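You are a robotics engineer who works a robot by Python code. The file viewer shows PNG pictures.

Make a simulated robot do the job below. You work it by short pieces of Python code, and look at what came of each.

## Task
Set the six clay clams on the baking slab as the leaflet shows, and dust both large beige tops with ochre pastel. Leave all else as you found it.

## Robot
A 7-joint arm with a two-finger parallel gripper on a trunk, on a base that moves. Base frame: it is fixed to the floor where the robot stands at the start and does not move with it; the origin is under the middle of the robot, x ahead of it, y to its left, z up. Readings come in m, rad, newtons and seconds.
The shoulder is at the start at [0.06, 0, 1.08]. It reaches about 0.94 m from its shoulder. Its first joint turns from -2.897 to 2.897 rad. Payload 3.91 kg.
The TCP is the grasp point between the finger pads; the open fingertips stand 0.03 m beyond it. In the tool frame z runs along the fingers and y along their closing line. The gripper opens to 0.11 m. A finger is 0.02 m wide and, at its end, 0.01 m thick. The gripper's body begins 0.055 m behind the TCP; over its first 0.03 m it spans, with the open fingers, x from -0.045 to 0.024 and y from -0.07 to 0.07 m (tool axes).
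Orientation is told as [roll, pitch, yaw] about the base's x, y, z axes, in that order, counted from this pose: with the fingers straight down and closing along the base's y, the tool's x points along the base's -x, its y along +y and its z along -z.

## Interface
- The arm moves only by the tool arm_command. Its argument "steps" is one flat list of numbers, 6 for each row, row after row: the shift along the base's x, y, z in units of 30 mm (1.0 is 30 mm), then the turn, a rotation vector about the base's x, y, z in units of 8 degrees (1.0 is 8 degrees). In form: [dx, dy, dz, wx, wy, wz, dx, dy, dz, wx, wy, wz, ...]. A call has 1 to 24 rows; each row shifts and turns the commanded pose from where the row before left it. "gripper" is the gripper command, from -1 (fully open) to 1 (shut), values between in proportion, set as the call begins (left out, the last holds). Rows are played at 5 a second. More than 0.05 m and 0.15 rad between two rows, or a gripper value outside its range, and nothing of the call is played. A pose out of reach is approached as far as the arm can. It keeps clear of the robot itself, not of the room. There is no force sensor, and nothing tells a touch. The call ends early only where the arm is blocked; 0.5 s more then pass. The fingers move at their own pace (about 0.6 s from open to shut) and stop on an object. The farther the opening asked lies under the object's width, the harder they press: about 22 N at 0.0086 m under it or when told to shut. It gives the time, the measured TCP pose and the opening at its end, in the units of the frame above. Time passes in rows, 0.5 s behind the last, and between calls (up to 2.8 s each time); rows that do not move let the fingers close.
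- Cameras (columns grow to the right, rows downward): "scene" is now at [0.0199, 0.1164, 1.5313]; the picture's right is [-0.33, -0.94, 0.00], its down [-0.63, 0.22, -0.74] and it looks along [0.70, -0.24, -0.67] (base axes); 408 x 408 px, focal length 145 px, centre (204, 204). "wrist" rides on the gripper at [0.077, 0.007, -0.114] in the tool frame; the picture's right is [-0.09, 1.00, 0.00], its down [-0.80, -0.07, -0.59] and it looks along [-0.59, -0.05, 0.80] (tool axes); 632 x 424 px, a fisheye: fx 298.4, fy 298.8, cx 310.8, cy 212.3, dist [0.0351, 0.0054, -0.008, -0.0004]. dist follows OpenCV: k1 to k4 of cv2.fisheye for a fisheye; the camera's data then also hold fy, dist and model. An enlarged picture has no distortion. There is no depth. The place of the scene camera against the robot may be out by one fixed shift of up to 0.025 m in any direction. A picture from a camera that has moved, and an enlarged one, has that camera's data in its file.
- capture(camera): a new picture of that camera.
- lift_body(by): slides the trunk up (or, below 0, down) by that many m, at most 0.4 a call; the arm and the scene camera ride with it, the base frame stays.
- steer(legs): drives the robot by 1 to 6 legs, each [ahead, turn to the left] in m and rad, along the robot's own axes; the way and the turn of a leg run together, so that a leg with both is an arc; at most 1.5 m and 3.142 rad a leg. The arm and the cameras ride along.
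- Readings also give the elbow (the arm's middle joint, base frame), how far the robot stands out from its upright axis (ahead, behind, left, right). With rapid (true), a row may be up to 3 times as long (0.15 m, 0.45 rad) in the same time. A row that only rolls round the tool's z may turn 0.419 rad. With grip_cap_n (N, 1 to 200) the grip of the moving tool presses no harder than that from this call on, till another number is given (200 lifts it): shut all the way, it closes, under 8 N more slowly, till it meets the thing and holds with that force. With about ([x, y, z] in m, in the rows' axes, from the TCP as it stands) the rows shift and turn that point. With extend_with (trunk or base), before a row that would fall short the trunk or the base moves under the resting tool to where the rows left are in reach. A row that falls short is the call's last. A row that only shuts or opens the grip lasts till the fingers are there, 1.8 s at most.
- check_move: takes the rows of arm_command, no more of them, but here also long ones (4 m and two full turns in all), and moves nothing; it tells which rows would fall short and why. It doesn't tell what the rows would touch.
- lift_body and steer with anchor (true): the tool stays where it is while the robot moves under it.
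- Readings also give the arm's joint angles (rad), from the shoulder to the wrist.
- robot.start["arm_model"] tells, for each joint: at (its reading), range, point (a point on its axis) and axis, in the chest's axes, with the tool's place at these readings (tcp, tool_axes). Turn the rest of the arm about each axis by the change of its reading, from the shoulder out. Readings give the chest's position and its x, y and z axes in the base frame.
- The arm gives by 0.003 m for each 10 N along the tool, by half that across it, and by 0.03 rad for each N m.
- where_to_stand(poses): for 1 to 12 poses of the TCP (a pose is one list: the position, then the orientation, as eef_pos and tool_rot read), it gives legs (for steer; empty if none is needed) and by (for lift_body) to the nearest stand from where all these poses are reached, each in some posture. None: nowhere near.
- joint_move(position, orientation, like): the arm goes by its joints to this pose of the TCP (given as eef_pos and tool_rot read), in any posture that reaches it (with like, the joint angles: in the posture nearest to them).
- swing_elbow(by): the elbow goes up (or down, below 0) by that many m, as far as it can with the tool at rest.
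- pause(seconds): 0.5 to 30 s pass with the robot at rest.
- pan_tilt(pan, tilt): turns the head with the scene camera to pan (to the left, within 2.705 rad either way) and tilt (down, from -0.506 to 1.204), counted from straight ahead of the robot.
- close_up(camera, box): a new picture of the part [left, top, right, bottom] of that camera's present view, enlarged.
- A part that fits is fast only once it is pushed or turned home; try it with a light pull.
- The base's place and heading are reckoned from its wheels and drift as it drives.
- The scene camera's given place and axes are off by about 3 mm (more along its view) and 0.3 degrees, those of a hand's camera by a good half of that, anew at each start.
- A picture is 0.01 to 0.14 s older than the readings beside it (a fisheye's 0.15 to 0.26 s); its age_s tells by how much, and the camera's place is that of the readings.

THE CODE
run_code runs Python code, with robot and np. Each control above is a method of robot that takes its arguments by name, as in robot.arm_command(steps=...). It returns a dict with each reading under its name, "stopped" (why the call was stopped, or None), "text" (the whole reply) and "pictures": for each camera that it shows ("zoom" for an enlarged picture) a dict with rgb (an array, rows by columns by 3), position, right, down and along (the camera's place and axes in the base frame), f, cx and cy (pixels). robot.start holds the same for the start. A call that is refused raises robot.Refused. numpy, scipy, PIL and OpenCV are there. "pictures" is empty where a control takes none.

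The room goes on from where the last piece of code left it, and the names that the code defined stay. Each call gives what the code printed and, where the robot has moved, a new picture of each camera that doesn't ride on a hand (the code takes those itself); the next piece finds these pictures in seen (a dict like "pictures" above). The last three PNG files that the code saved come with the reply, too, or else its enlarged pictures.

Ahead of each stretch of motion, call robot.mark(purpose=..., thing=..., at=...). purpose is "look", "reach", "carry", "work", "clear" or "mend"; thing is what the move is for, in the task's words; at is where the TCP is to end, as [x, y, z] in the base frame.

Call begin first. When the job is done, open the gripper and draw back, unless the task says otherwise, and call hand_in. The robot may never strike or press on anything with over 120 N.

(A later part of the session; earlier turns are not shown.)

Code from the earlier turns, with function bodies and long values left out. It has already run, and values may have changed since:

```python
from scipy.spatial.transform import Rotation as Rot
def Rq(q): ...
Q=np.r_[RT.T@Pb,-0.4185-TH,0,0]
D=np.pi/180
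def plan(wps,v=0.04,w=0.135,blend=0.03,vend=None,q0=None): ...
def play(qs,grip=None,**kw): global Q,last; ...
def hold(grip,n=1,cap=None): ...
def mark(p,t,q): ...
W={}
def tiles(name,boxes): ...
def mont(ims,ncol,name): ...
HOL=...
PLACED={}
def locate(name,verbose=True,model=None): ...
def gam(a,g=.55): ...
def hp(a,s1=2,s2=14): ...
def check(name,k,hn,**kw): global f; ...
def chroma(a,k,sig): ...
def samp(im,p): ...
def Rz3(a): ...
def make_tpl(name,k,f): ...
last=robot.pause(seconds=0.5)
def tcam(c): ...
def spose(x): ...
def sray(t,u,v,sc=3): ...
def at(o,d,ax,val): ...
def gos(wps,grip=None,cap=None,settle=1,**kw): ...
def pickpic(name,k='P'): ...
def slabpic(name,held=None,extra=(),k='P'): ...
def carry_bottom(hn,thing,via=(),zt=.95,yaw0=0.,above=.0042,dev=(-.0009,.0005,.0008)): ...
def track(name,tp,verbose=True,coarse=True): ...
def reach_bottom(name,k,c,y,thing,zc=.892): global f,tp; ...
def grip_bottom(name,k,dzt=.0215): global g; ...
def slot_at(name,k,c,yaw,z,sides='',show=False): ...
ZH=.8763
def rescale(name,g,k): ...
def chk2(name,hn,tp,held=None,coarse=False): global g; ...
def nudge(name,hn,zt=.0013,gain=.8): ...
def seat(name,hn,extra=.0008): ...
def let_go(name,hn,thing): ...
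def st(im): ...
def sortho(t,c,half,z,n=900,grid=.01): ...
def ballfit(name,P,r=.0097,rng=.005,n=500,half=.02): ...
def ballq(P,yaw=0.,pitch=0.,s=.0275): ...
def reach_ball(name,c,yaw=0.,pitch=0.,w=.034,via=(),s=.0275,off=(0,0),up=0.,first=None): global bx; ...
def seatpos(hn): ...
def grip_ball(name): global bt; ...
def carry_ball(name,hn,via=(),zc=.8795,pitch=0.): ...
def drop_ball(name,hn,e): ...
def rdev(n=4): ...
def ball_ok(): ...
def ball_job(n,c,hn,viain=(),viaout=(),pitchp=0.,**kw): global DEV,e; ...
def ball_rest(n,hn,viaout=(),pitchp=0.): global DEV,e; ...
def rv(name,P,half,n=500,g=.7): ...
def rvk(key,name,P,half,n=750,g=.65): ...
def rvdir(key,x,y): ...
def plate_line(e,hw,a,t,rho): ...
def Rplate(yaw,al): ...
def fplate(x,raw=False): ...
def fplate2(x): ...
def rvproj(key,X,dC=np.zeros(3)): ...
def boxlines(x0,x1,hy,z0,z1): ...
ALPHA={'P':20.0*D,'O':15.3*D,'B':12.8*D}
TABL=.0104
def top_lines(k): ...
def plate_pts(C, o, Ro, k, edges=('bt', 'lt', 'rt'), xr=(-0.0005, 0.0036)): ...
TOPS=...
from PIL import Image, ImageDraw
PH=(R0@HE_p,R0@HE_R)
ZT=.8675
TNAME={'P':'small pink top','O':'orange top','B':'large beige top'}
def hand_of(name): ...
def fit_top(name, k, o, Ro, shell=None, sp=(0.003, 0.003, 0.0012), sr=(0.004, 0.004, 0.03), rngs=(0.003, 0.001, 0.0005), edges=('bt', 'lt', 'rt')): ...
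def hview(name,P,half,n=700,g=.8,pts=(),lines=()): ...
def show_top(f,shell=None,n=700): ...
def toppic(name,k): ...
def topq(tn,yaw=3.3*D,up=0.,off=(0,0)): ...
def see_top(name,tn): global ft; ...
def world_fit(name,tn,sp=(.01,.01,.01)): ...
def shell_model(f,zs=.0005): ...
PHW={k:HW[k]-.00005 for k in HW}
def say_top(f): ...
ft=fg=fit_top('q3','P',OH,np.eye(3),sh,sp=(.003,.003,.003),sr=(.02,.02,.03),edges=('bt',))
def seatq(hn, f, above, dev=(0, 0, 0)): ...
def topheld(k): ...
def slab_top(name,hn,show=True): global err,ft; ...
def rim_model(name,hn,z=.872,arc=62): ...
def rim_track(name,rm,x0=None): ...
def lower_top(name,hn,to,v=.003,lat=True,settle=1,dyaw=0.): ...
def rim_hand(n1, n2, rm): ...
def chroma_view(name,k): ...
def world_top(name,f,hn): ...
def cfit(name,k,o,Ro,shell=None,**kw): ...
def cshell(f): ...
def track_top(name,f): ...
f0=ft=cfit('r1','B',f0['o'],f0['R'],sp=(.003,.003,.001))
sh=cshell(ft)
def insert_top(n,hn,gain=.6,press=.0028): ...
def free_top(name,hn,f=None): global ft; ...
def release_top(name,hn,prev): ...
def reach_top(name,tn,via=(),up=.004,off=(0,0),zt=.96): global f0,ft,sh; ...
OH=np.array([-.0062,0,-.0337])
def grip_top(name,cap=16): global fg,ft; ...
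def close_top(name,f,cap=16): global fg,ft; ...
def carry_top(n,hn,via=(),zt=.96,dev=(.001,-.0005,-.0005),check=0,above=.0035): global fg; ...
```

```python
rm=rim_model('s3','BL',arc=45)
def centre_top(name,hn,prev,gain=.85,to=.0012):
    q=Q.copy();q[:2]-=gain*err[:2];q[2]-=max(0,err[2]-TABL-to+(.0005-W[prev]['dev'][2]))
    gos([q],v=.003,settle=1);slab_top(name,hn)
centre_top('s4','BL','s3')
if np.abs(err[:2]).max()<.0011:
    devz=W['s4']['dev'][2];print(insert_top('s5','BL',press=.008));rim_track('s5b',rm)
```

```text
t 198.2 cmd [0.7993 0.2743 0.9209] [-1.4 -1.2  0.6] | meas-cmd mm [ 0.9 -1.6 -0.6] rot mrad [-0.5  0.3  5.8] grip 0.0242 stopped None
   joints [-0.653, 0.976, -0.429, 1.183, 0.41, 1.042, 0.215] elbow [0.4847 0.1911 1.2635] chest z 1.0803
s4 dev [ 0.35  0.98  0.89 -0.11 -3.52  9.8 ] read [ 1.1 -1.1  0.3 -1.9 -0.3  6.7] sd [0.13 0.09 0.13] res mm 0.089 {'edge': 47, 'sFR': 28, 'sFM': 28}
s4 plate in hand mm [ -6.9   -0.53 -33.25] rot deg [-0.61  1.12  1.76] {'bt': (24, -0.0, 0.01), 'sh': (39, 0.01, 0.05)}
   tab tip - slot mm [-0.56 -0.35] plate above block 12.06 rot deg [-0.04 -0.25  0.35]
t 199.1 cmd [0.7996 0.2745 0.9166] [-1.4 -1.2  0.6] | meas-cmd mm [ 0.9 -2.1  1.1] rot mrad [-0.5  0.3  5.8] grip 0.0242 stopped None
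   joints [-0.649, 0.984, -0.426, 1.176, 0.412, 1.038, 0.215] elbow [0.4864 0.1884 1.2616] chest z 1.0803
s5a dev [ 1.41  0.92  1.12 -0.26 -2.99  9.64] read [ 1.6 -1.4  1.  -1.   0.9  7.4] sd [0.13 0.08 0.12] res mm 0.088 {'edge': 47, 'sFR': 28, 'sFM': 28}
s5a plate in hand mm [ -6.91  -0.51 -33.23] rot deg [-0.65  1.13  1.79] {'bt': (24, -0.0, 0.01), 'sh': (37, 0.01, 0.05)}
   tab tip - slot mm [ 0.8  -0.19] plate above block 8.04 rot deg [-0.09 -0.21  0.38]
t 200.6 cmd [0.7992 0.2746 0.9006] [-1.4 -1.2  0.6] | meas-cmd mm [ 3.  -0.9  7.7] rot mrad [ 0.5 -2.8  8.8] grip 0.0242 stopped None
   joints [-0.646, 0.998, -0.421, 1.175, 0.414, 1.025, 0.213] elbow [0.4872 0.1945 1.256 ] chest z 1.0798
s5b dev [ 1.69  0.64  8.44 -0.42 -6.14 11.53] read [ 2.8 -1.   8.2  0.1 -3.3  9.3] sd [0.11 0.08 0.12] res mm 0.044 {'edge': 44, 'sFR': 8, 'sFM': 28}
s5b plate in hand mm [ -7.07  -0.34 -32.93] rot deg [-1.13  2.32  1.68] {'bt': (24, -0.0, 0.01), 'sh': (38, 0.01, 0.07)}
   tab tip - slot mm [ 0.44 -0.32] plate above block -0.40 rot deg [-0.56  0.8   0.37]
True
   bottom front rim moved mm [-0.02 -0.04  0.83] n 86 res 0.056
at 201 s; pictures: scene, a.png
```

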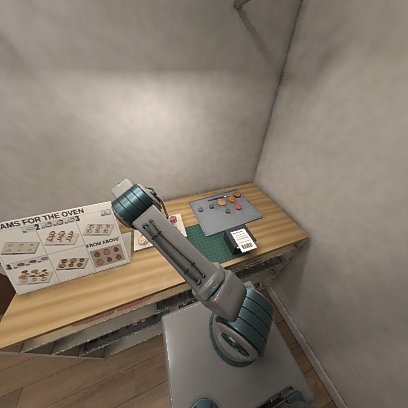

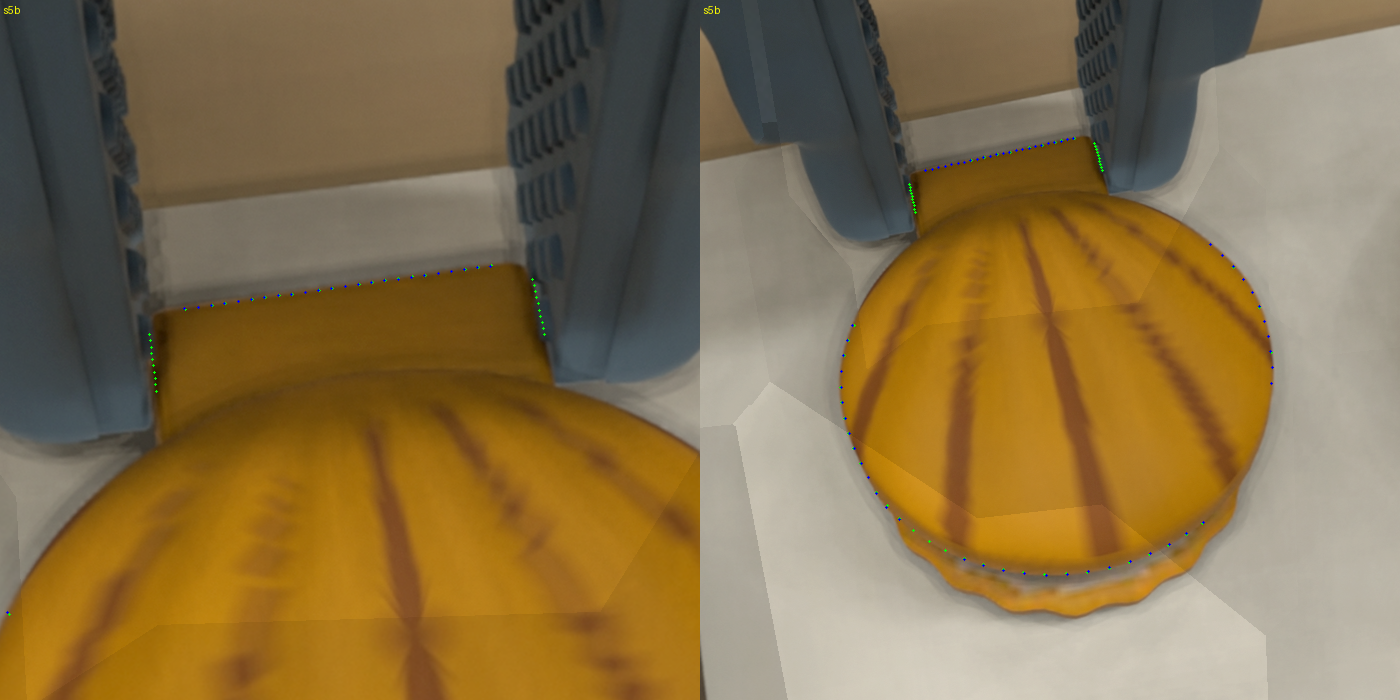

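```python
q=Q.copy();q[2]+=.0084+.0005+.002
gos([q],v=.005,settle=1);slab_top('s6','BL');print(rim_hand('s5b','s6',rm))
mont([hview(n,OH+[-.03,0,0],.035,700) for n in('s5b','s6')],2,'b.png')
```

```text
t 201.7 cmd [0.7992 0.2746 0.9115] [-1.4 -1.2  0.6] | meas-cmd mm [ 2.7 -0.8 -1.3] rot mrad [ 1.5 -0.8  7.8] grip 0.0242 stopped None
   joints [-0.646, 0.993, -0.421, 1.178, 0.41, 1.028, 0.215] elbow [0.4831 0.194  1.2619] chest z 1.08
s6 dev [ 1.89  1.02 -1.5  -0.16 -3.79 10.3 ] read [ 3.1 -0.9 -0.9 -0.1 -0.2  8.9] sd [0.12 0.08 0.12] res mm 0.086 {'edge': 44, 'sFR': 14, 'sFM': 28}
s6 plate in hand mm [ -7.07  -0.31 -32.9 ] rot deg [-1.11  2.49  1.68] {'bt': (24, -0.0, 0.01), 'sh': (40, 0.01, 0.07)}
   tab tip - slot mm [0.51 0.13] plate above block 0.61 rot deg [-0.52  1.11  0.3 ]
   bottom front rim moved mm [-0.02 -0.04  0.83] n 86 res 0.056
   bottom front rim moved mm [-0.01 -0.07 -0.16] n 86 res 0.053
[-0.1532 -0.5228 -2.0837]
at 202 s; pictures: scene, a.png, b.png
```

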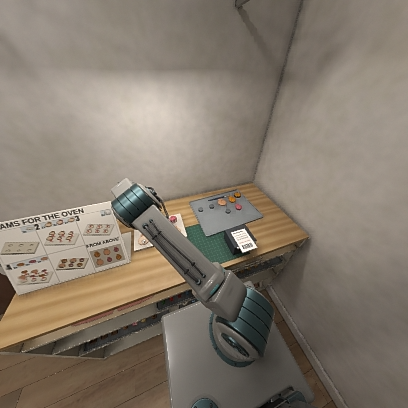

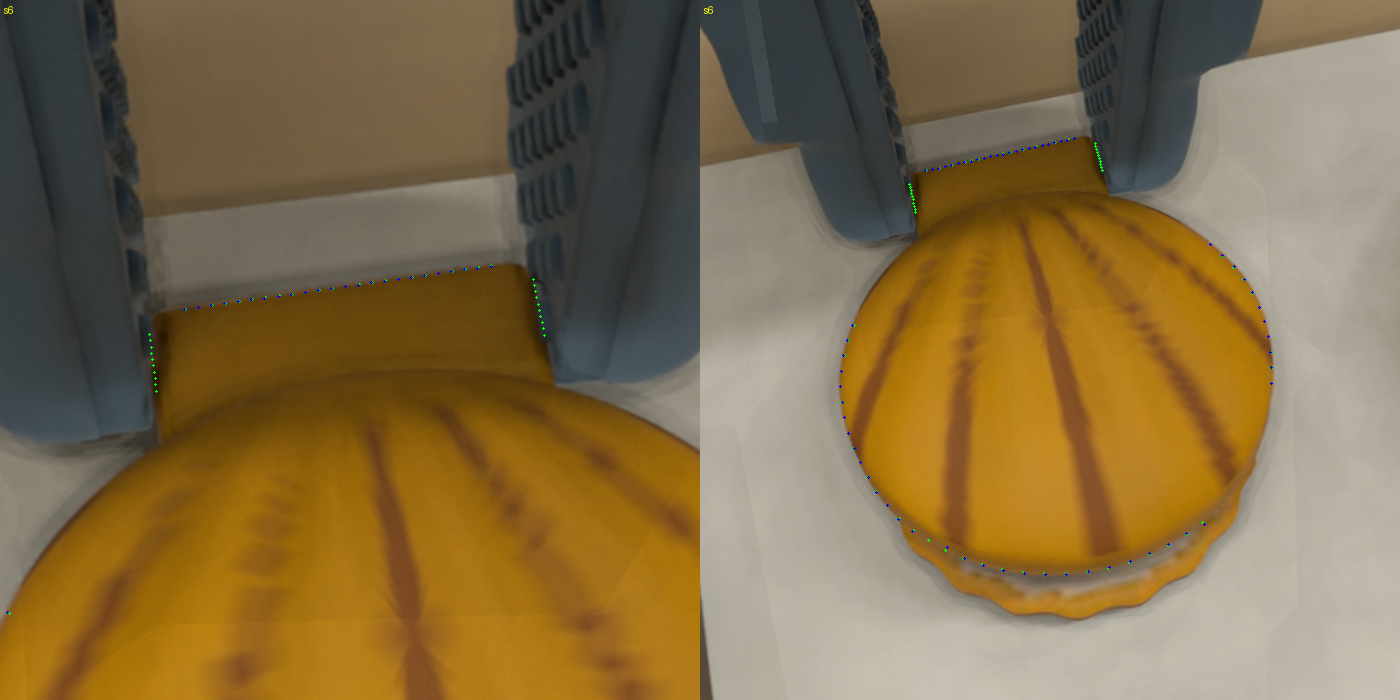

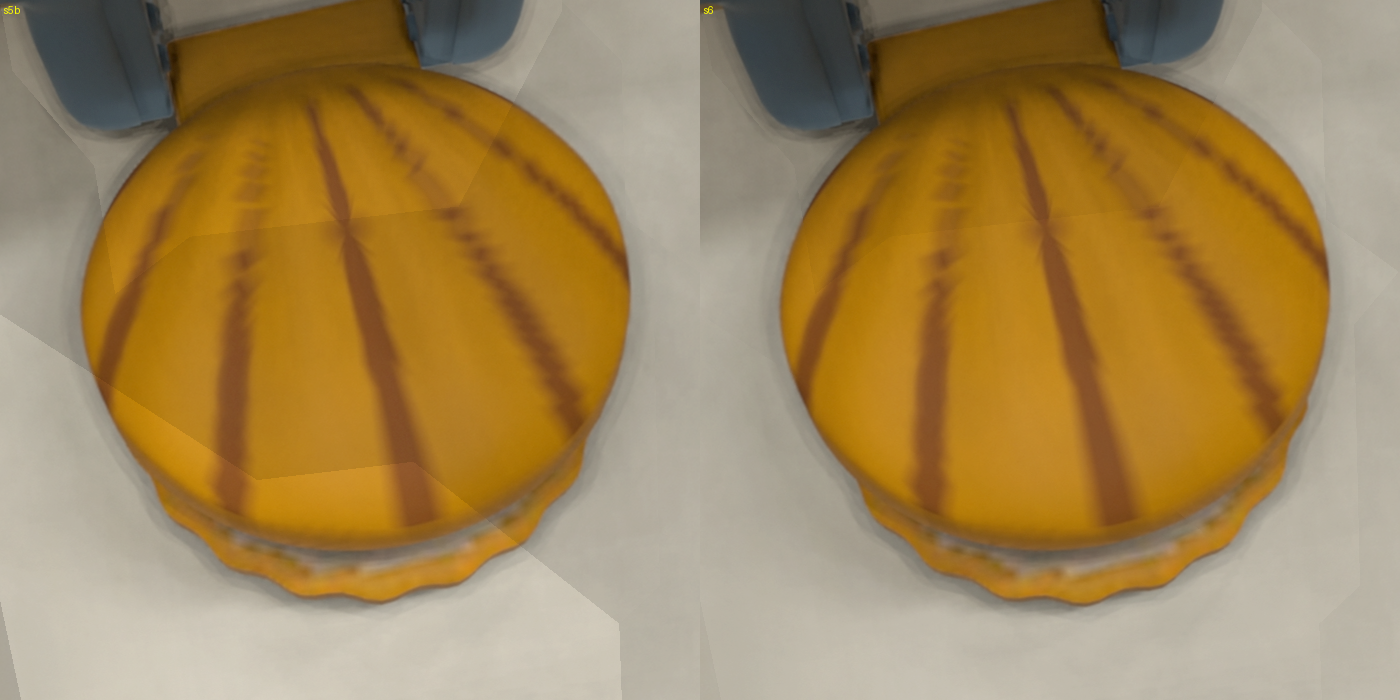

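```python
q=Q.copy();q[2]-=.003
mark('carry',TNAME['O'],q);play([Q.copy(),q])
mark('clear',TNAME['O'],[Q[0],Q[1],.96]);hold(2*PHW['O']+.008,1)
o,Rw=free_top('s7','BL');PLACED['BL']['closed']=True;PLACED['BL']['top']=dict(name='s7',f=ft,sh=sh,o=o,Rw=Rw)
OH=np.array([-.0062,0,-.0327])
if abs(o[2]-ZH)<.0015 and Rot.from_matrix(Rw).magnitude()<4*D:
    reach_top('t1','B2',via=[[.80,.18,.96,0,0]],off=(-.0015,.002),up=.003)
```

```text
t 202.2 cmd [0.7992 0.2746 0.9085] [-1.4 -1.2  0.6] | meas-cmd mm [ 1.4 -2.3 -0.8] rot mrad [ 1.5 -0.8  7.8] grip 0.0242 stopped None
   joints [-0.646, 0.993, -0.419, 1.182, 0.412, 1.023, 0.213] elbow [0.4831 0.194  1.2619] chest z 1.0802
t 202.7 cmd [0.7992 0.2746 0.9085] [-1.4 -1.2  0.6] | meas-cmd mm [ 1.5 -1.9 -1.2] rot mrad [ 0.5 -0.8  7.8] grip 0.0334 stopped None
   joints [-0.658, 1.0, -0.445, 1.18, 0.436, 1.03, 0.201] elbow [0.4839 0.1962 1.2559] chest z 1.0799
s7 dev [ 1.89 -0.02  0.56 -0.02 -3.88  9.17] read [ 1.9 -1.5 -0.1 -1.2  0.2  8.5] sd [0.12 0.09 0.14] res mm 0.086 {'edge': 41, 'sFR': 13, 'sFM': 28}
s7 plate in hand mm [ -7.21   0.17 -32.67] rot deg [-0.87  0.92  2.04] {'bt': (24, -0.01, 0.02), 'lt': (10, 0.29, 0.29), 'rt': (10, -0.01, 0.01), 'sh': (38, 0.01, 0.06)}
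   root - slot mm [ 0.56 -0.34] plate above block -0.10 rot deg [-0.3  -0.47  0.59] lip z 0.8898 tips above block 1.53
t 206.5 cmd [ 0.8495 -0.2314  0.9038] [  3.3 -12.8   0. ] | meas-cmd mm [ 0.8 -1.1 -1.2] rot mrad [1.8 2.5 0.8] grip 0.0403 stopped None
   joints [0.197, 0.983, -0.342, 1.211, 0.517, 0.833, -0.745] elbow [ 0.5341 -0.0747  1.2616] chest z 1.0802
t1 plate in hand mm [ -7.89  -1.76 -36.05] rot deg [-0.06 -0.16  0.21] {'bt': (24, -0.0, 0.01), 'lt': (10, -0.02, 0.02), 'rt': (7, -0.51, 0.51)}
   world [ 0.8505 -0.2344  0.8666]
shell [-30.32   0.04  29.57] 49 res 0.18
at 207 s; pictures: scene, c.png, a.png
```

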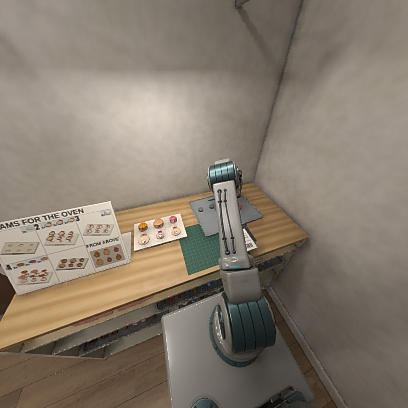

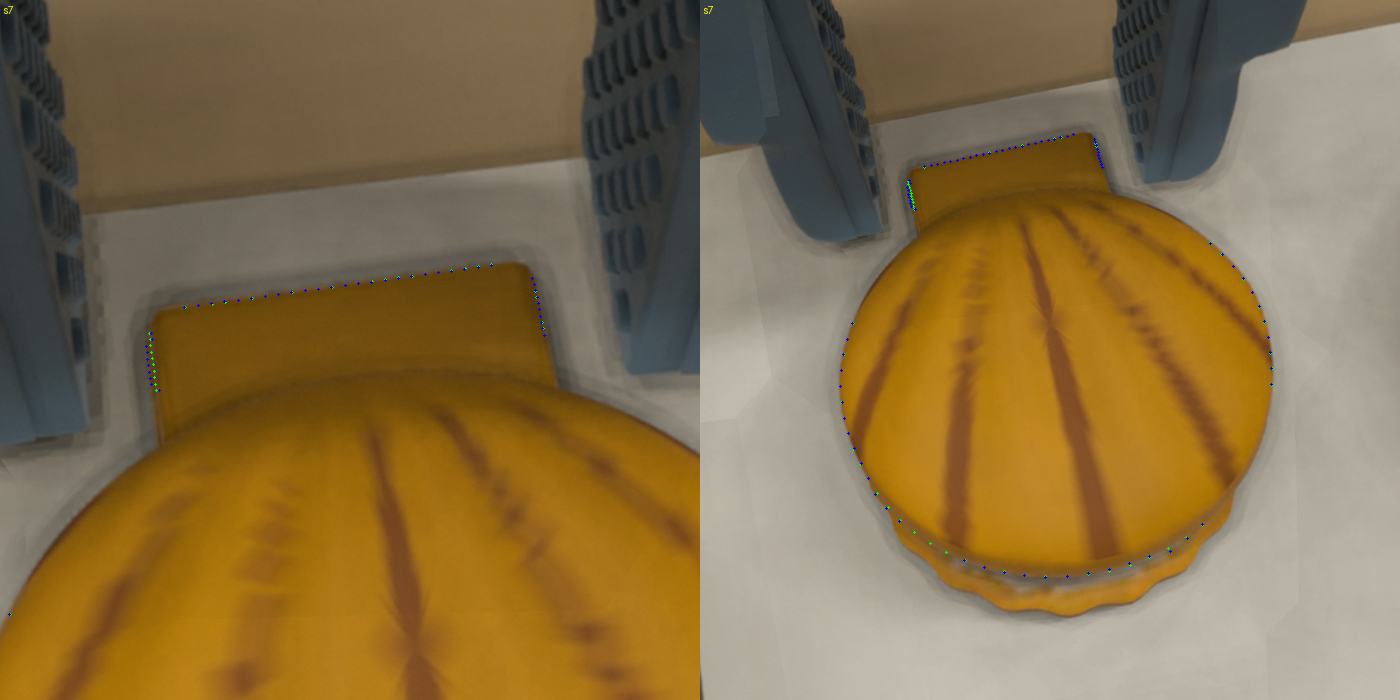

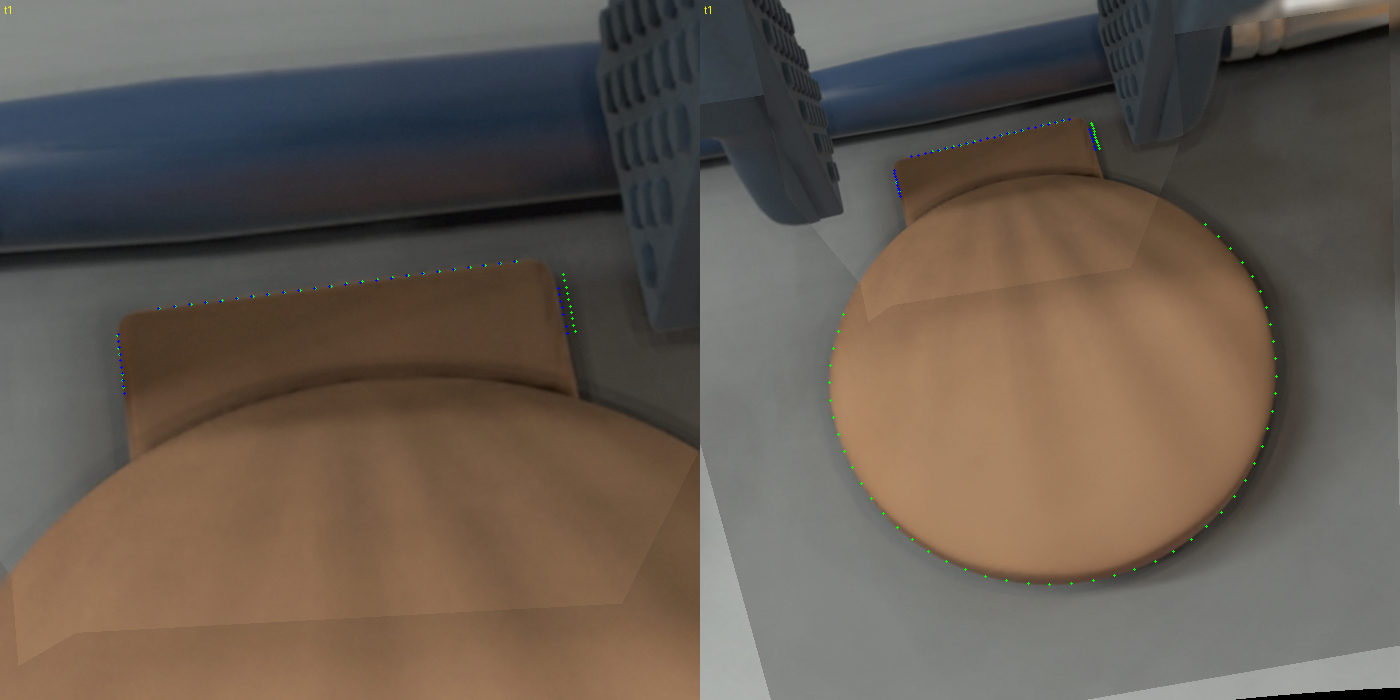

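```python
def refit(name,k,f,sz=.004):
    global ft,f0,sh
    toppic(name,k);f0=ft=cfit(name,k,f['o'],f['R'],sp=(.003,.003,sz));say_top(ft);T,H=hand_of(name);print('   world',(T+H@ft['o']).round(4));sh=cshell(ft);mont(show_top(ft,sh),2,'a.png')
f=cfit('t1','B',ft['o'],ft['R'],sp=(.003,.003,.004));say_top(f)
refit('t1b','B',f)
```

```text
t1 plate in hand mm [ -6.14  -1.65 -39.62] rot deg [-0.06 -0.16  0.19] {'bt': (24, 0.0, 0.01), 'lt': (10, -0.0, 0.01), 'rt': (10, -0.03, 0.09)}
t1b plate in hand mm [ -6.07  -1.65 -39.76] rot deg [-0.07 -0.16  0.24] {'bt': (24, 0.0, 0.01), 'lt': (10, -0.0, 0.0), 'rt': (10, 0.01, 0.05)}
   world [ 0.8531 -0.2341  0.8634]
shell [-31.28  -0.28  30.31] 49 res 0.20
at 207 s; pictures: a.png
```

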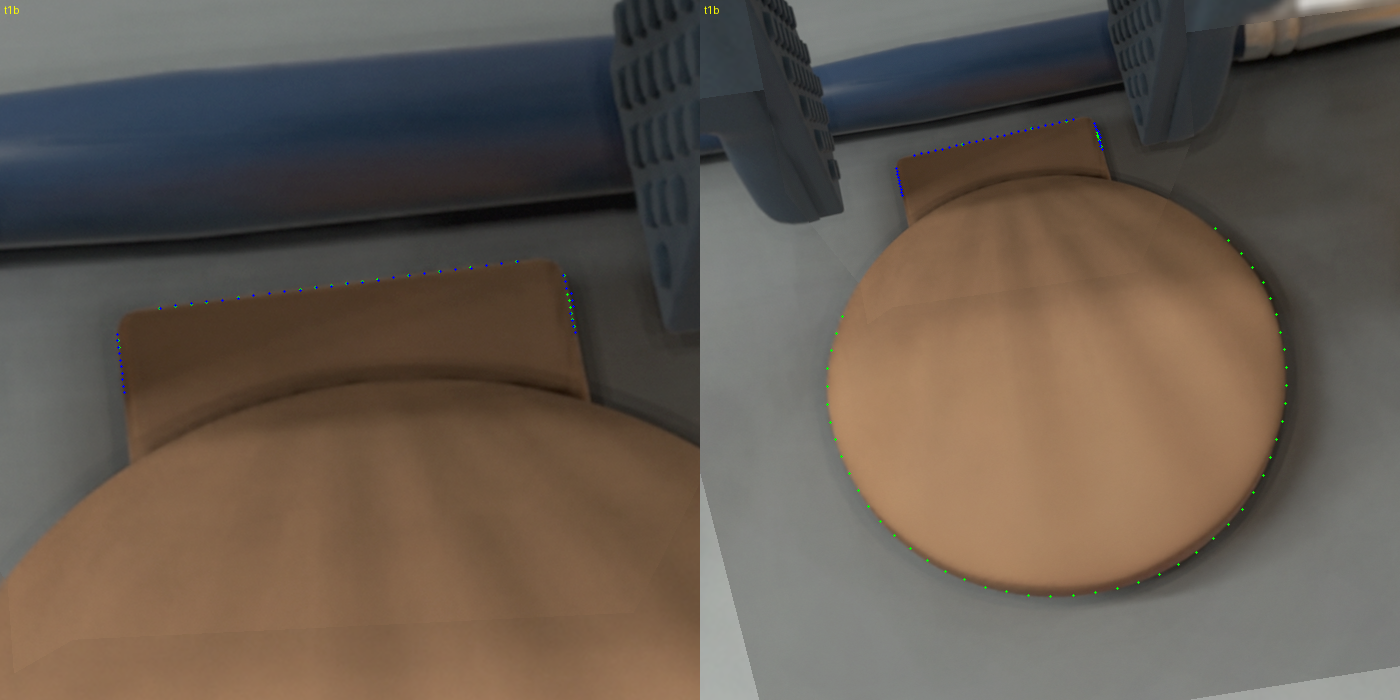

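```python
def rescale_top(f,Rref,Rnow):
    global sh,ft,f0
    f=dict(f);f['o']=PH[0]+(f['o']-PH[0])*Rref/Rnow;f0=ft=f;sh=cshell(f);say_top(f)
rescale_top(ft,30.14,30.31);W['t1b']['dev'][2]=0.0005
if grip_top('t2'):
    carry_top('t3','FL',via=[[.73,.18,.96,0,0]],dev=(.001,.0008,0.))
    gam(W['t3']['rgb'],.8).resize((1264,848),Image.LANCZOS).save('c.png')
```

```text
shell [-31.11  -0.28  30.14] 49 res 0.20
t1b plate in hand mm [ -6.45  -1.6  -38.92] rot deg [-0.07 -0.16  0.24] {'bt': (24, 0.0, 0.01), 'lt': (10, -0.0, 0.0), 'rt': (10, 0.01, 0.05)}
t 207.5 cmd [ 0.8507 -0.2329  0.8979] [  3.3 -12.8   0. ] | meas-cmd mm [ 2.6 -1.6 -1.6] rot mrad [1.8 2.5 0.8] grip 0.0403 stopped None
   joints [0.201, 0.998, -0.34, 1.197, 0.518, 0.831, -0.744] elbow [ 0.5382 -0.0813  1.2561] chest z 1.0801
t2p plate in hand mm [ -6.84   0.28 -30.18] rot deg [-0.06  0.03  0.12] {'bt': (24, -0.01, 0.01), 'lt': (10, -0.06, 0.06), 'rt': (10, -0.16, 0.16), 'sh': (49, 0.01, 0.03)}
STOP before closing
at 207 s; pictures: scene, b.png
```

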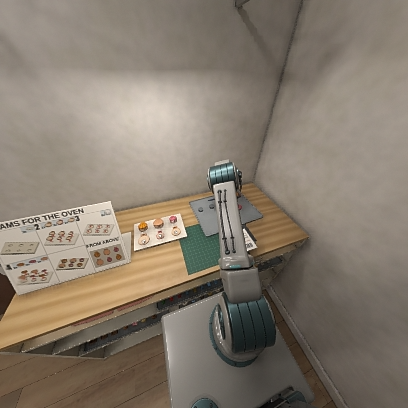

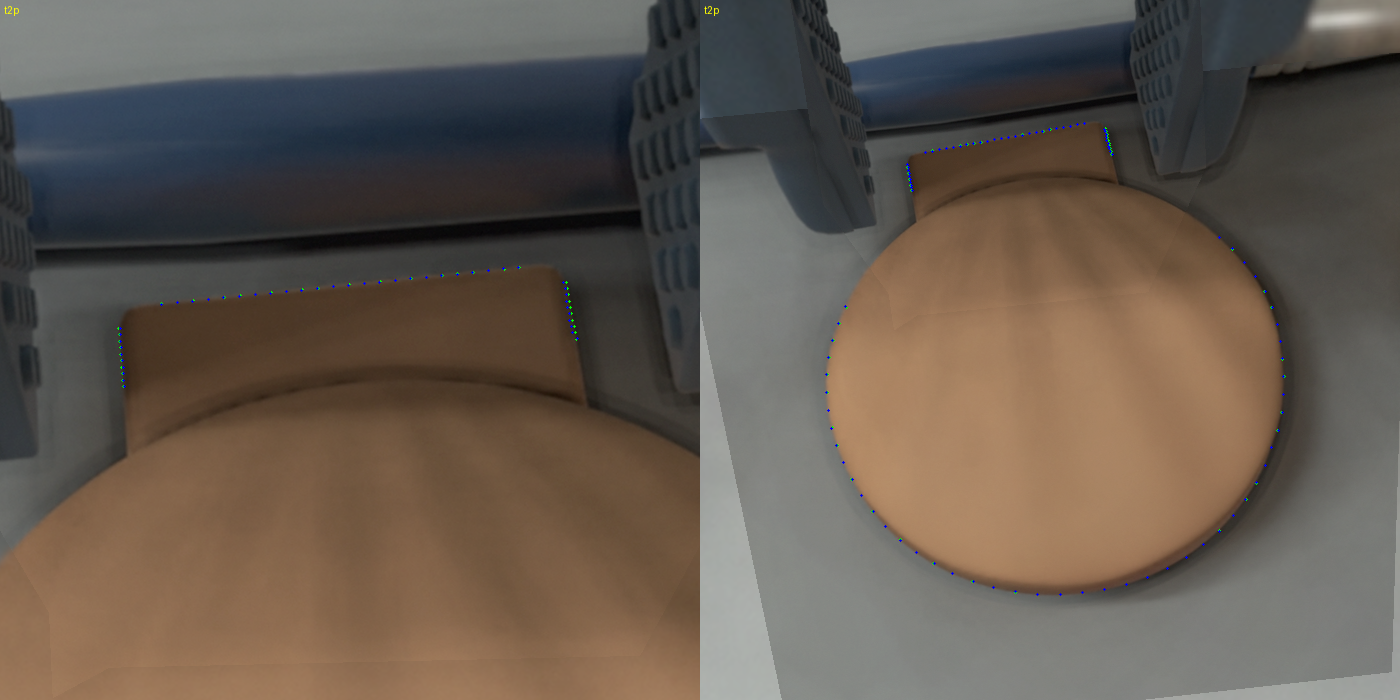

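```python
f=cfit('t2p','B',ft['o'],ft['R'],sp=(.003,.003,.004));say_top(f)
q=Q.copy();q[2]+=.0027;q[0]-=.0004;gos([q],v=.005,settle=0)
toppic('t2q','B');f=cfit('t2q','B',OH,ft['R'],sh,sp=(.003,.003,.003),sr=(.004,.004,.01));say_top(f)
if abs(f['o'][2]-OH[2])<.0016 and close_top('t2',f):
    carry_top('t3','FL',via=[[.73,.18,.96,0,0]],dev=(.001,.0008,0.))
    gam(W['t3']['rgb'],.8).resize((1264,848),Image.LANCZOS).save('c.png')
```

```text
t2p plate in hand mm [ -6.27   0.26 -31.28] rot deg [-0.06  0.03  0.2 ] {'bt': (24, 0.0, 0.01), 'lt': (10, 0.01, 0.01), 'rt': (10, 0.0, 0.03)}
t 208.1 cmd [ 0.8503 -0.2329  0.9006] [  3.3 -12.8   0. ] | meas-cmd mm [ 2.6 -3.  -1. ] rot mrad [1.8 2.5 0.8] grip 0.0403 stopped None
   joints [0.201, 0.993, -0.34, 1.203, 0.517, 0.831, -0.745] elbow [ 0.5382 -0.0773  1.2573] chest z 1.0801
t2q plate in hand mm [ -6.32   0.46 -31.44] rot deg [-0.04  0.16  0.17] {'bt': (24, -0.01, 0.01), 'lt': (10, -0.1, 0.1), 'rt': (10, -0.14, 0.14), 'sh': (49, 0.01, 0.02)}
t 208.9 cmd [ 0.8503 -0.2329  0.9006] [  3.3 -12.8   0. ] | meas-cmd mm [ 2.8 -3.2 -0.9] rot mrad [1.8 2.5 0.8] grip 0.0282 stopped None
   joints [0.201, 0.993, -0.34, 1.199, 0.517, 0.831, -0.745] elbow [ 0.5382 -0.0773  1.2573] chest z 1.0801
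t2 plate in hand mm [ -6.91   0.02 -31.09] rot deg [-0.03  0.61 -0.54] {'bt': (24, -0.01, 0.02), 'sh': (49, 0.01, 0.03)}
t 212.9 cmd [0.7187 0.2745 0.9214] [ 0.9 -0.6  0. ] | meas-cmd mm [ 1.7 -0.1 -1.6] rot mrad [ 1.4  2.6 -1.3] grip 0.0282 stopped None
   joints [-0.773, 0.813, -0.442, 1.522, 0.408, 0.892, 0.183] elbow [0.4351 0.1996 1.3178] chest z 1.08
t3 dev [ 2.05  1.08 -0.38  1.37  0.33  3.01] read [ 2.1 -0.1 -0.7  1.2  3.6  0.6] sd [0.09 0.08 0.13] res mm 0.047 {'edge': 88, 'sFR': 19, 'sFM': 15}
t3 plate in hand mm [ -6.62   0.09 -31.62] rot deg [-0.03 -0.17 -0.64] {'bt': (24, -0.0, 0.01), 'sh': (49, 0.0, 0.04)}
   tab tip - slot mm [1.47 0.39] plate above block 12.99 rot deg [ 0.09 -0.76  0.07]
at 213 s; pictures: scene, b.png, a.png, c.png
```

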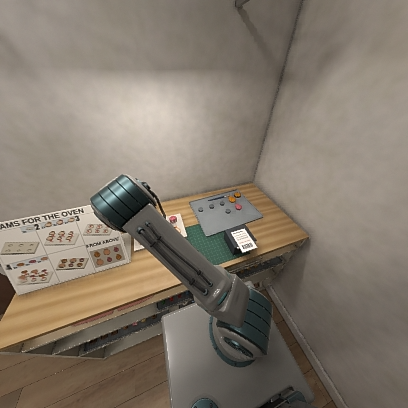

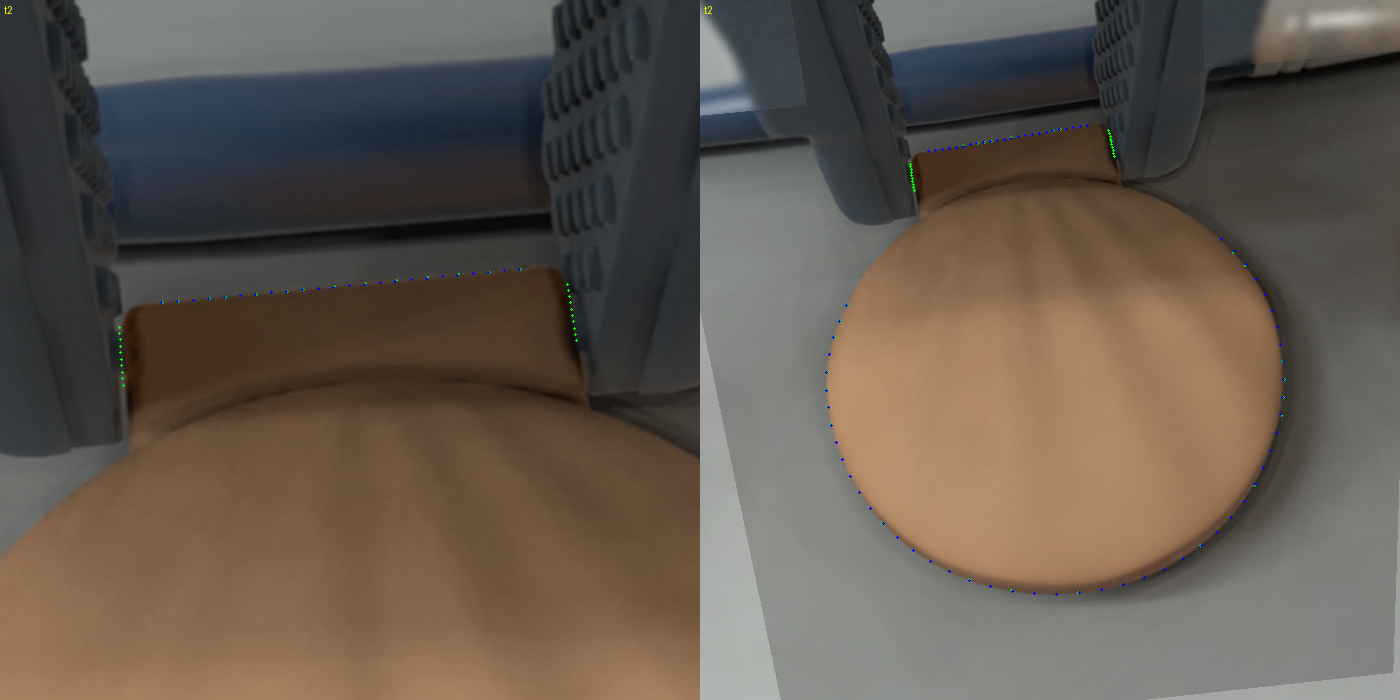

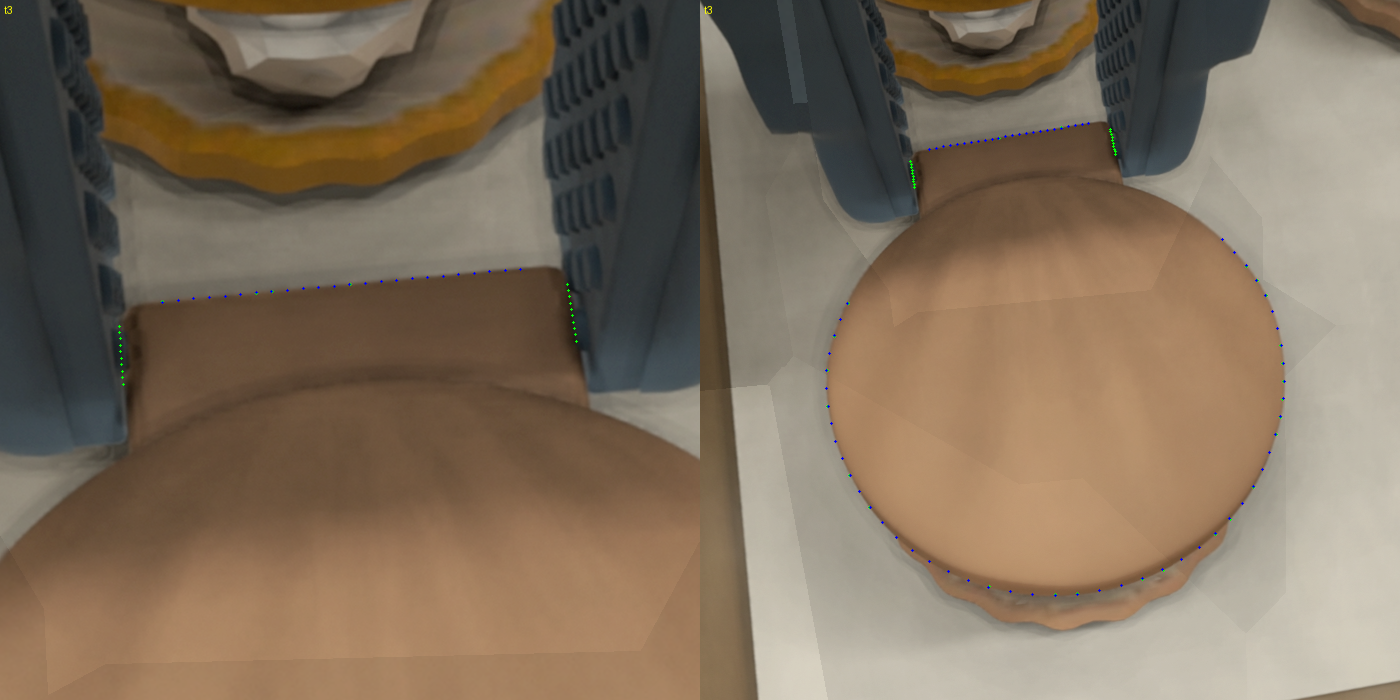

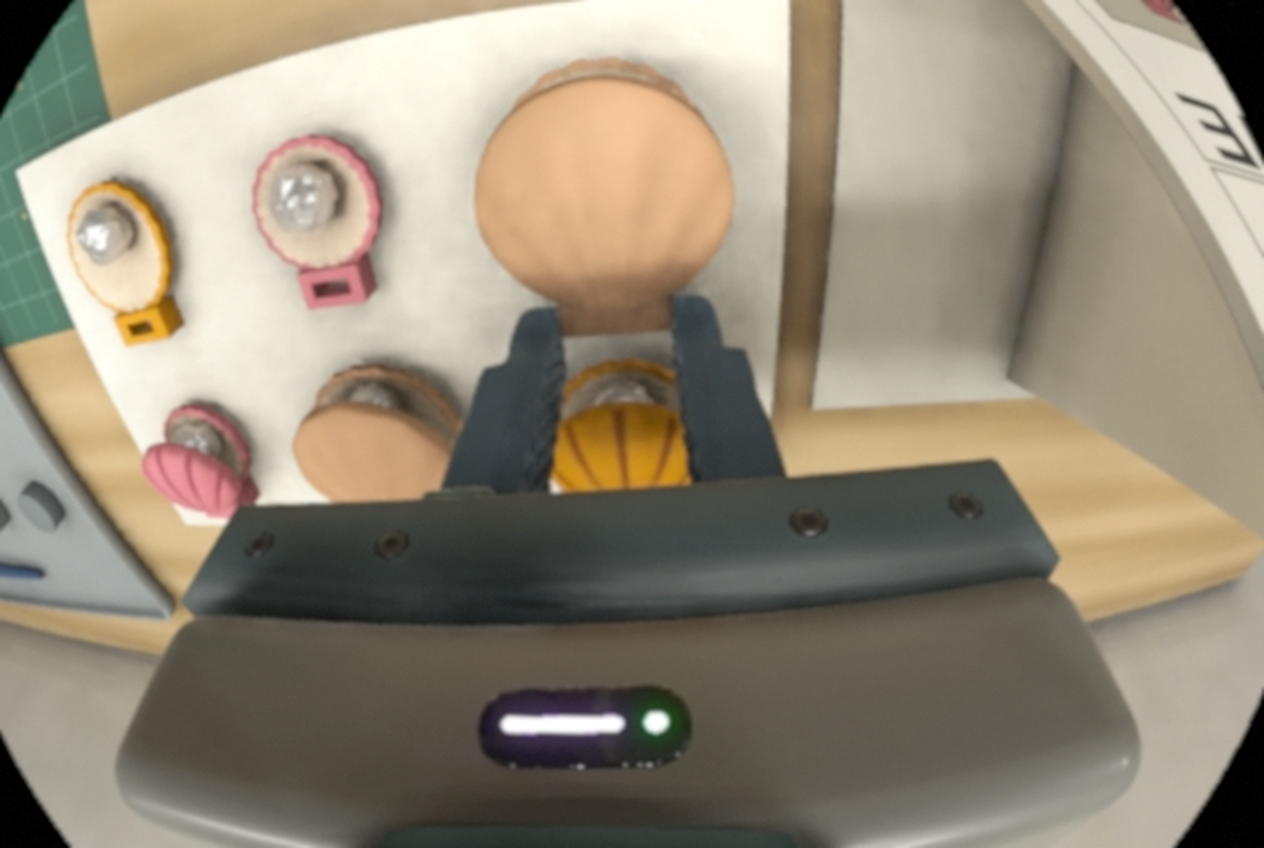

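```python
centre_top('t4','FL','t3',gain=.75)
ok=False
if np.abs(err[:2]).max()<.0011:
    devz=W['t4']['dev'][2]
    if insert_top('t5','FL',press=.0022): ok=release_top('t6','FL','t5b')
def reach_top(name,tn,via=(),up=.004,off=(0,0),zt=.96):
    global ft,sh,f0
    k=tn[0];q=topq(tn,up=up,off=off)
    top=q.copy();top[2]=zt;a=Q.copy();a[2]=zt
    qs=plan([a]+list(via)+[top,q],blend=.025);qs+=[qs[-1]]
    mark('reach',TNAME[k],topq(tn))
    play(qs,2*PHW[k]+.011)
    toppic(name,k);T,H=hand_of(name);o=H.T@(np.r_[TOPS[tn],ZT]-T);Ro=H.T@Rplate(3.3*D,ALPHA[k])
    f0=ft=cfit(name,k,o,Ro,sp=(.003,.003,.003));say_top(ft);print('   world',(T+H@ft['o']).round(4));sh=cshell(ft);mont(show_top(ft,sh),2,'a.png')
if ok: reach_top('u1','P2',via=[[.73,.18,.96,0,0]],off=(-.0015,.001),up=.003)
```

```text
t 213.6 cmd [0.7176 0.2742 0.9191] [ 0.9 -0.6  0. ] | meas-cmd mm [ 2.3 -2.1 -0.3] rot mrad [ 1.4  2.6 -1.3] grip 0.0282 stopped None
   joints [-0.775, 0.812, -0.442, 1.529, 0.41, 0.885, 0.183] elbow [0.4314 0.2013 1.321 ] chest z 1.08
t4 dev [1.76 0.3  0.46 1.9  0.09 2.12] read [ 2.3 -1.6 -0.6  0.3  3.6  0.2] sd [0.09 0.09 0.13] res mm 0.041 {'edge': 89, 'sFR': 19, 'sFM': 15}
t4 plate in hand mm [ -6.62   0.12 -31.63] rot deg [ 0.   -0.17 -0.59] {'bt': (24, -0.0, 0.01), 'sh': (48, 0.01, 0.04)}
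   tab tip - slot mm [ 0.08 -0.62] plate above block 11.55 rot deg [ 0.15 -0.77  0.07]
t 214.5 cmd [0.7176 0.2746 0.9149] [ 0.9 -0.6  0. ] | meas-cmd mm [ 3.3 -1.8  0. ] rot mrad [ 1.4  2.6 -1.3] grip 0.0282 stopped None
   joints [-0.771, 0.819, -0.436, 1.531, 0.412, 0.876, 0.18] elbow [0.4358 0.2023 1.3134] chest z 1.08
t5a dev [ 2.17  0.4   0.44  1.86 -0.03  2.28] read [ 3.6 -1.7 -0.3  0.8  3.5  0.2] sd [0.09 0.08 0.12] res mm 0.045 {'edge': 84, 'sFR': 19, 'sFM': 15}
t5a plate in hand mm [ -6.63   0.16 -31.61] rot deg [-0.02 -0.16 -0.5 ] {'bt': (24, -0.0, 0.01), 'sh': (48, 0.01, 0.05)}
   tab tip - slot mm [ 0.44 -0.11] plate above block 7.36 rot deg [ 0.12 -0.77  0.17]
t 215.8 cmd [0.7174 0.2746 0.9053] [ 0.9 -0.6  0. ] | meas-cmd mm [ 3.6 -3.7  0.1] rot mrad [ 3.4  2.6 -1.3] grip 0.0282 stopped None
   joints [-0.764, 0.831, -0.431, 1.531, 0.417, 0.866, 0.175] elbow [0.4377 0.2007 1.3115] chest z 1.0801
t5b dev [ 2.46 -0.99  3.03  3.61  0.75  1.98] read [ 3.5 -2.9  1.9  2.6  3.9  0.1] sd [0.09 0.08 0.12] res mm 0.041 {'edge': 77, 'sFR': 19, 'sFM': 14}
t5b plate in hand mm [ -6.67   0.19 -31.56] rot deg [-0.15 -0.02 -0.5 ] {'bt': (24, -0.0, 0.01), 'sh': (49, -0.01, 0.04)}
   tab tip - slot mm [ 0.41 -1.37] plate above block 0.44 rot deg [ 0.09 -0.59  0.15]
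t 216.2 cmd [0.7174 0.2746 0.9072] [ 0.9 -0.6  0. ] | meas-cmd mm [ 3.6 -3.7 -1.8] rot mrad [ 1.4  2.6 -1.3] grip 0.0282 stopped None
   joints [-0.766, 0.829, -0.431, 1.532, 0.415, 0.864, 0.176] elbow [0.4377 0.2007 1.3115] chest z 1.0799
t 216.8 cmd [0.7174 0.2746 0.9072] [ 0.9 -0.6  0. ] | meas-cmd mm [ 1.8 -1.5 -1.5] rot mrad [ 1.4  1.6 -1.3] grip 0.0371 stopped None
   joints [-0.768, 0.829, -0.431, 1.534, 0.415, 0.86, 0.176] elbow [0.4368 0.2008 1.3101] chest z 1.0799
t6 dev [ 2.2  -0.58 -0.19  2.13 -0.19  1.75] read [ 2.  -1.7 -0.7  0.6  2.2 -0. ] sd [0.08 0.08 0.12] res mm 0.041 {'edge': 75, 'sFR': 19, 'sFM': 14}
t6 plate in hand mm [ -6.64  -0.29 -30.05] rot deg [-0.18 -0.86 -0.92] {'bt': (24, 0.01, 0.03), 'lt': (10, -0.09, 0.09), 'rt': (10, -0.05, 0.05), 'sh': (49, 0.01, 0.04)}
   root - slot mm [ 0.09 -1.51] plate above block 0.56 rot deg [-0.01 -1.48 -0.29] lip z 0.8888 tips above block -0.52
t 221.2 cmd [ 0.764  -0.3166  0.9033] [  3.3 -20.    0. ] | meas-cmd mm [ 2.2 -1.7 -1.4] rot mrad [ 0.7  4.1 -0.3] grip 0.0323 stopped None
   joints [0.438, 0.843, -0.229, 1.501, 0.663, 0.625, -1.133] elbow [ 0.4865 -0.135   1.3028] chest z 1.0803
u1 plate in hand mm [ -7.3    0.35 -34.51] rot deg [ 0.01 -0.21  0.14] {'bt': (24, 0.0, 0.0), 'lt': (10, 0.01, 0.01), 'rt': (10, 0.0, 0.01)}
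   world [ 0.7704 -0.317   0.8677]
shell [-24.33  -0.23  21.6 ] 40 res 0.08
at 221 s; pictures: scene, c.png, a.png
```

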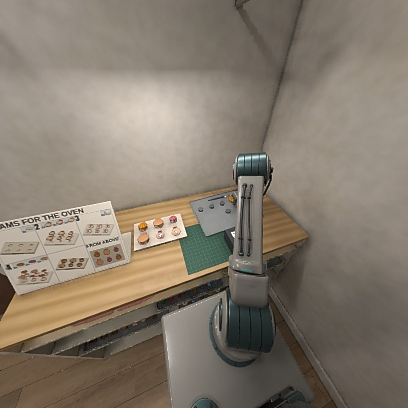

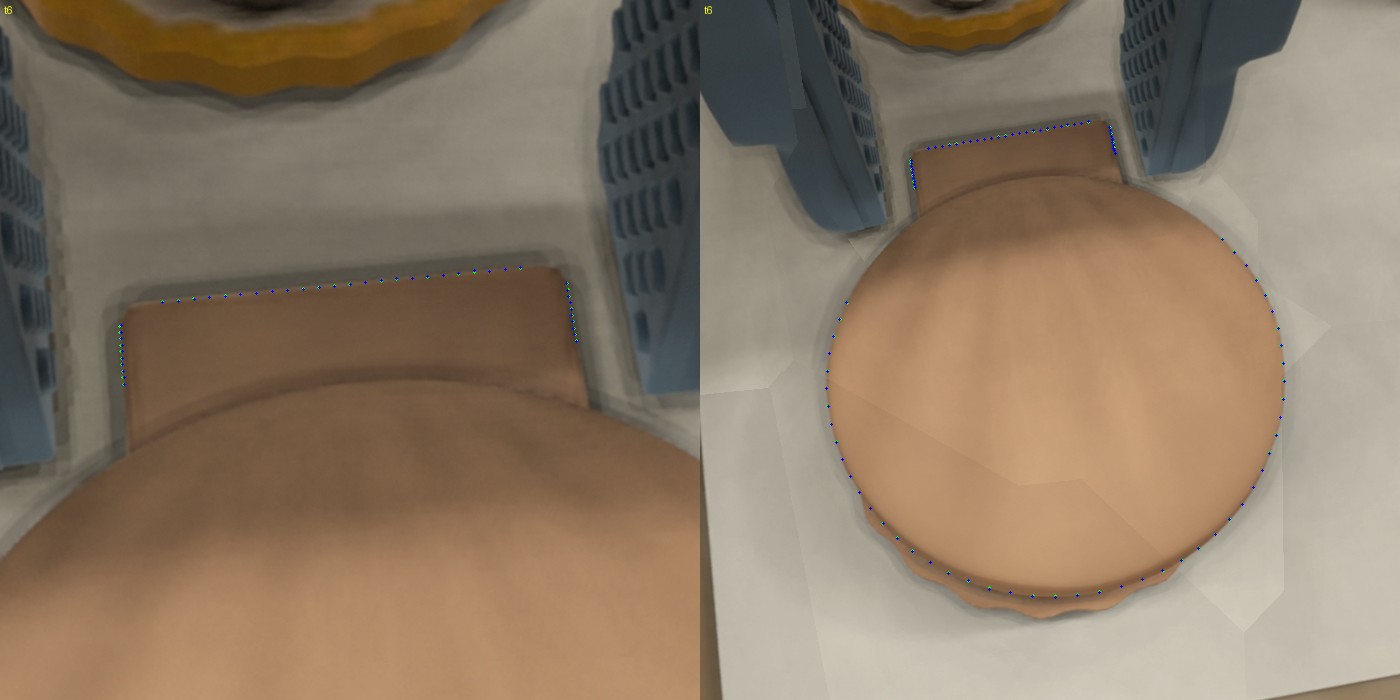

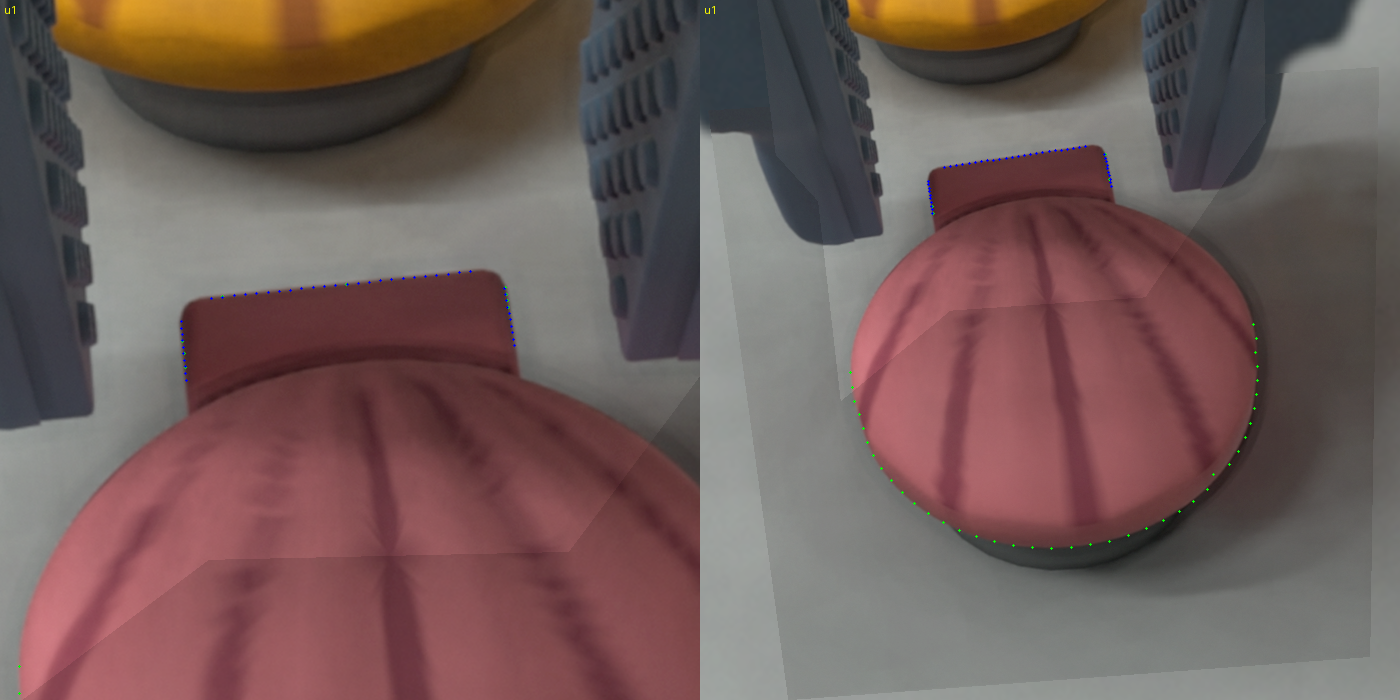

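```python
fq=fit_top('q1','P',np.array([-.00959,.00185,-.03485]),np.eye(3),sp=(.0001,.0001,.00005));say_top(fq);_=cshell(fq)
import io,contextlib
def shellR(f):
    b=io.StringIO()
    with contextlib.redirect_stdout(b): cshell(f)
    return float(b.getvalue().split('[')[1].split(']')[0].split()[2])
Rref=shellR(fq);rescale_top(ft,Rref,shellR(ft));W['u1']['dev'][2]=0.0008
if grip_top('u2'):
    carry_top('u3','FM',dev=(.0017,0.,0.))
```

```text
q1 plate in hand mm [ -9.59   1.85 -34.85] rot deg [-0.    0.    0.12] {'bt': (24, -0.0, 0.0), 'lt': (10, 0.01, 0.01), 'rt': (10, 0.01, 0.01)}
shell [-24.3   -0.17  21.28] 40 res 0.05
shell [-23.85  -0.23  21.37] 41 res 0.11
u1 plate in hand mm [ -8.27   0.46 -32.36] rot deg [ 0.01 -0.21  0.14] {'bt': (24, 0.0, 0.0), 'lt': (10, 0.01, 0.01), 'rt': (10, 0.0, 0.01)}
t 222.1 cmd [ 0.7619 -0.3163  0.9034] [  3.3 -20.    0. ] | meas-cmd mm [ 2.2 -1.  -0.8] rot mrad [ 0.8  2.1 -0.3] grip 0.0323 stopped None
   joints [0.44, 0.838, -0.227, 1.51, 0.665, 0.621, -1.136] elbow [ 0.4806 -0.1363  1.3047] chest z 1.0803
u2p plate in hand mm [ -6.9   -0.54 -34.08] rot deg [-0.01 -0.13  0.13] {'bt': (24, -0.0, 0.0), 'lt': (10, -0.09, 0.09), 'rt': (10, -0.17, 0.17), 'sh': (40, 0.01, 0.02)}
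t 223.3 cmd [ 0.7619 -0.3163  0.9034] [  3.3 -20.    0. ] | meas-cmd mm [ 2.3 -1.2 -0.8] rot mrad [ 0.7  4.1 -0.3] grip 0.02 stopped None
   joints [0.44, 0.838, -0.227, 1.508, 0.663, 0.621, -1.134] elbow [ 0.4806 -0.1363  1.3047] chest z 1.0803
u2 plate in hand mm [ -7.15  -0.13 -33.86] rot deg [-0.08  0.02  0.44] {'bt': (24, 0.0, 0.0), 'sh': (40, 0.0, 0.01)}
t 227.0 cmd [0.7107 0.1908 0.9241] [-0.4 -0.   0.1] | meas-cmd mm [ 2.5 -1.3 -1.9] rot mrad [-2.4 -0.7  7.5] grip 0.02 stopped None
   joints [-0.677, 0.724, -0.454, 1.695, 0.41, 0.817, 0.04] elbow [0.4341 0.1616 1.3412] chest z 1.0811
u3 dev [ 1.89 -0.37 -0.05  0.44 -4.14 10.63] read [ 3.  -1.  -0.6 -2.7 -1.   8.5] sd [0.06 0.19 0.04] res mm 0.024 {'edge': 108, 'sFR': 13}
u3 plate in hand mm [ -6.78  -0.15 -34.55] rot deg [-0.41 -0.27  0.35] {'bt': (24, -0.0, 0.01), 'sh': (40, -0.01, 0.02)}
   tab tip - slot mm [ 0.8 -0.5] plate above block 13.14 rot deg [-0.3  -0.53  0.52]
at 227 s; pictures: scene, b.png, a.png
```

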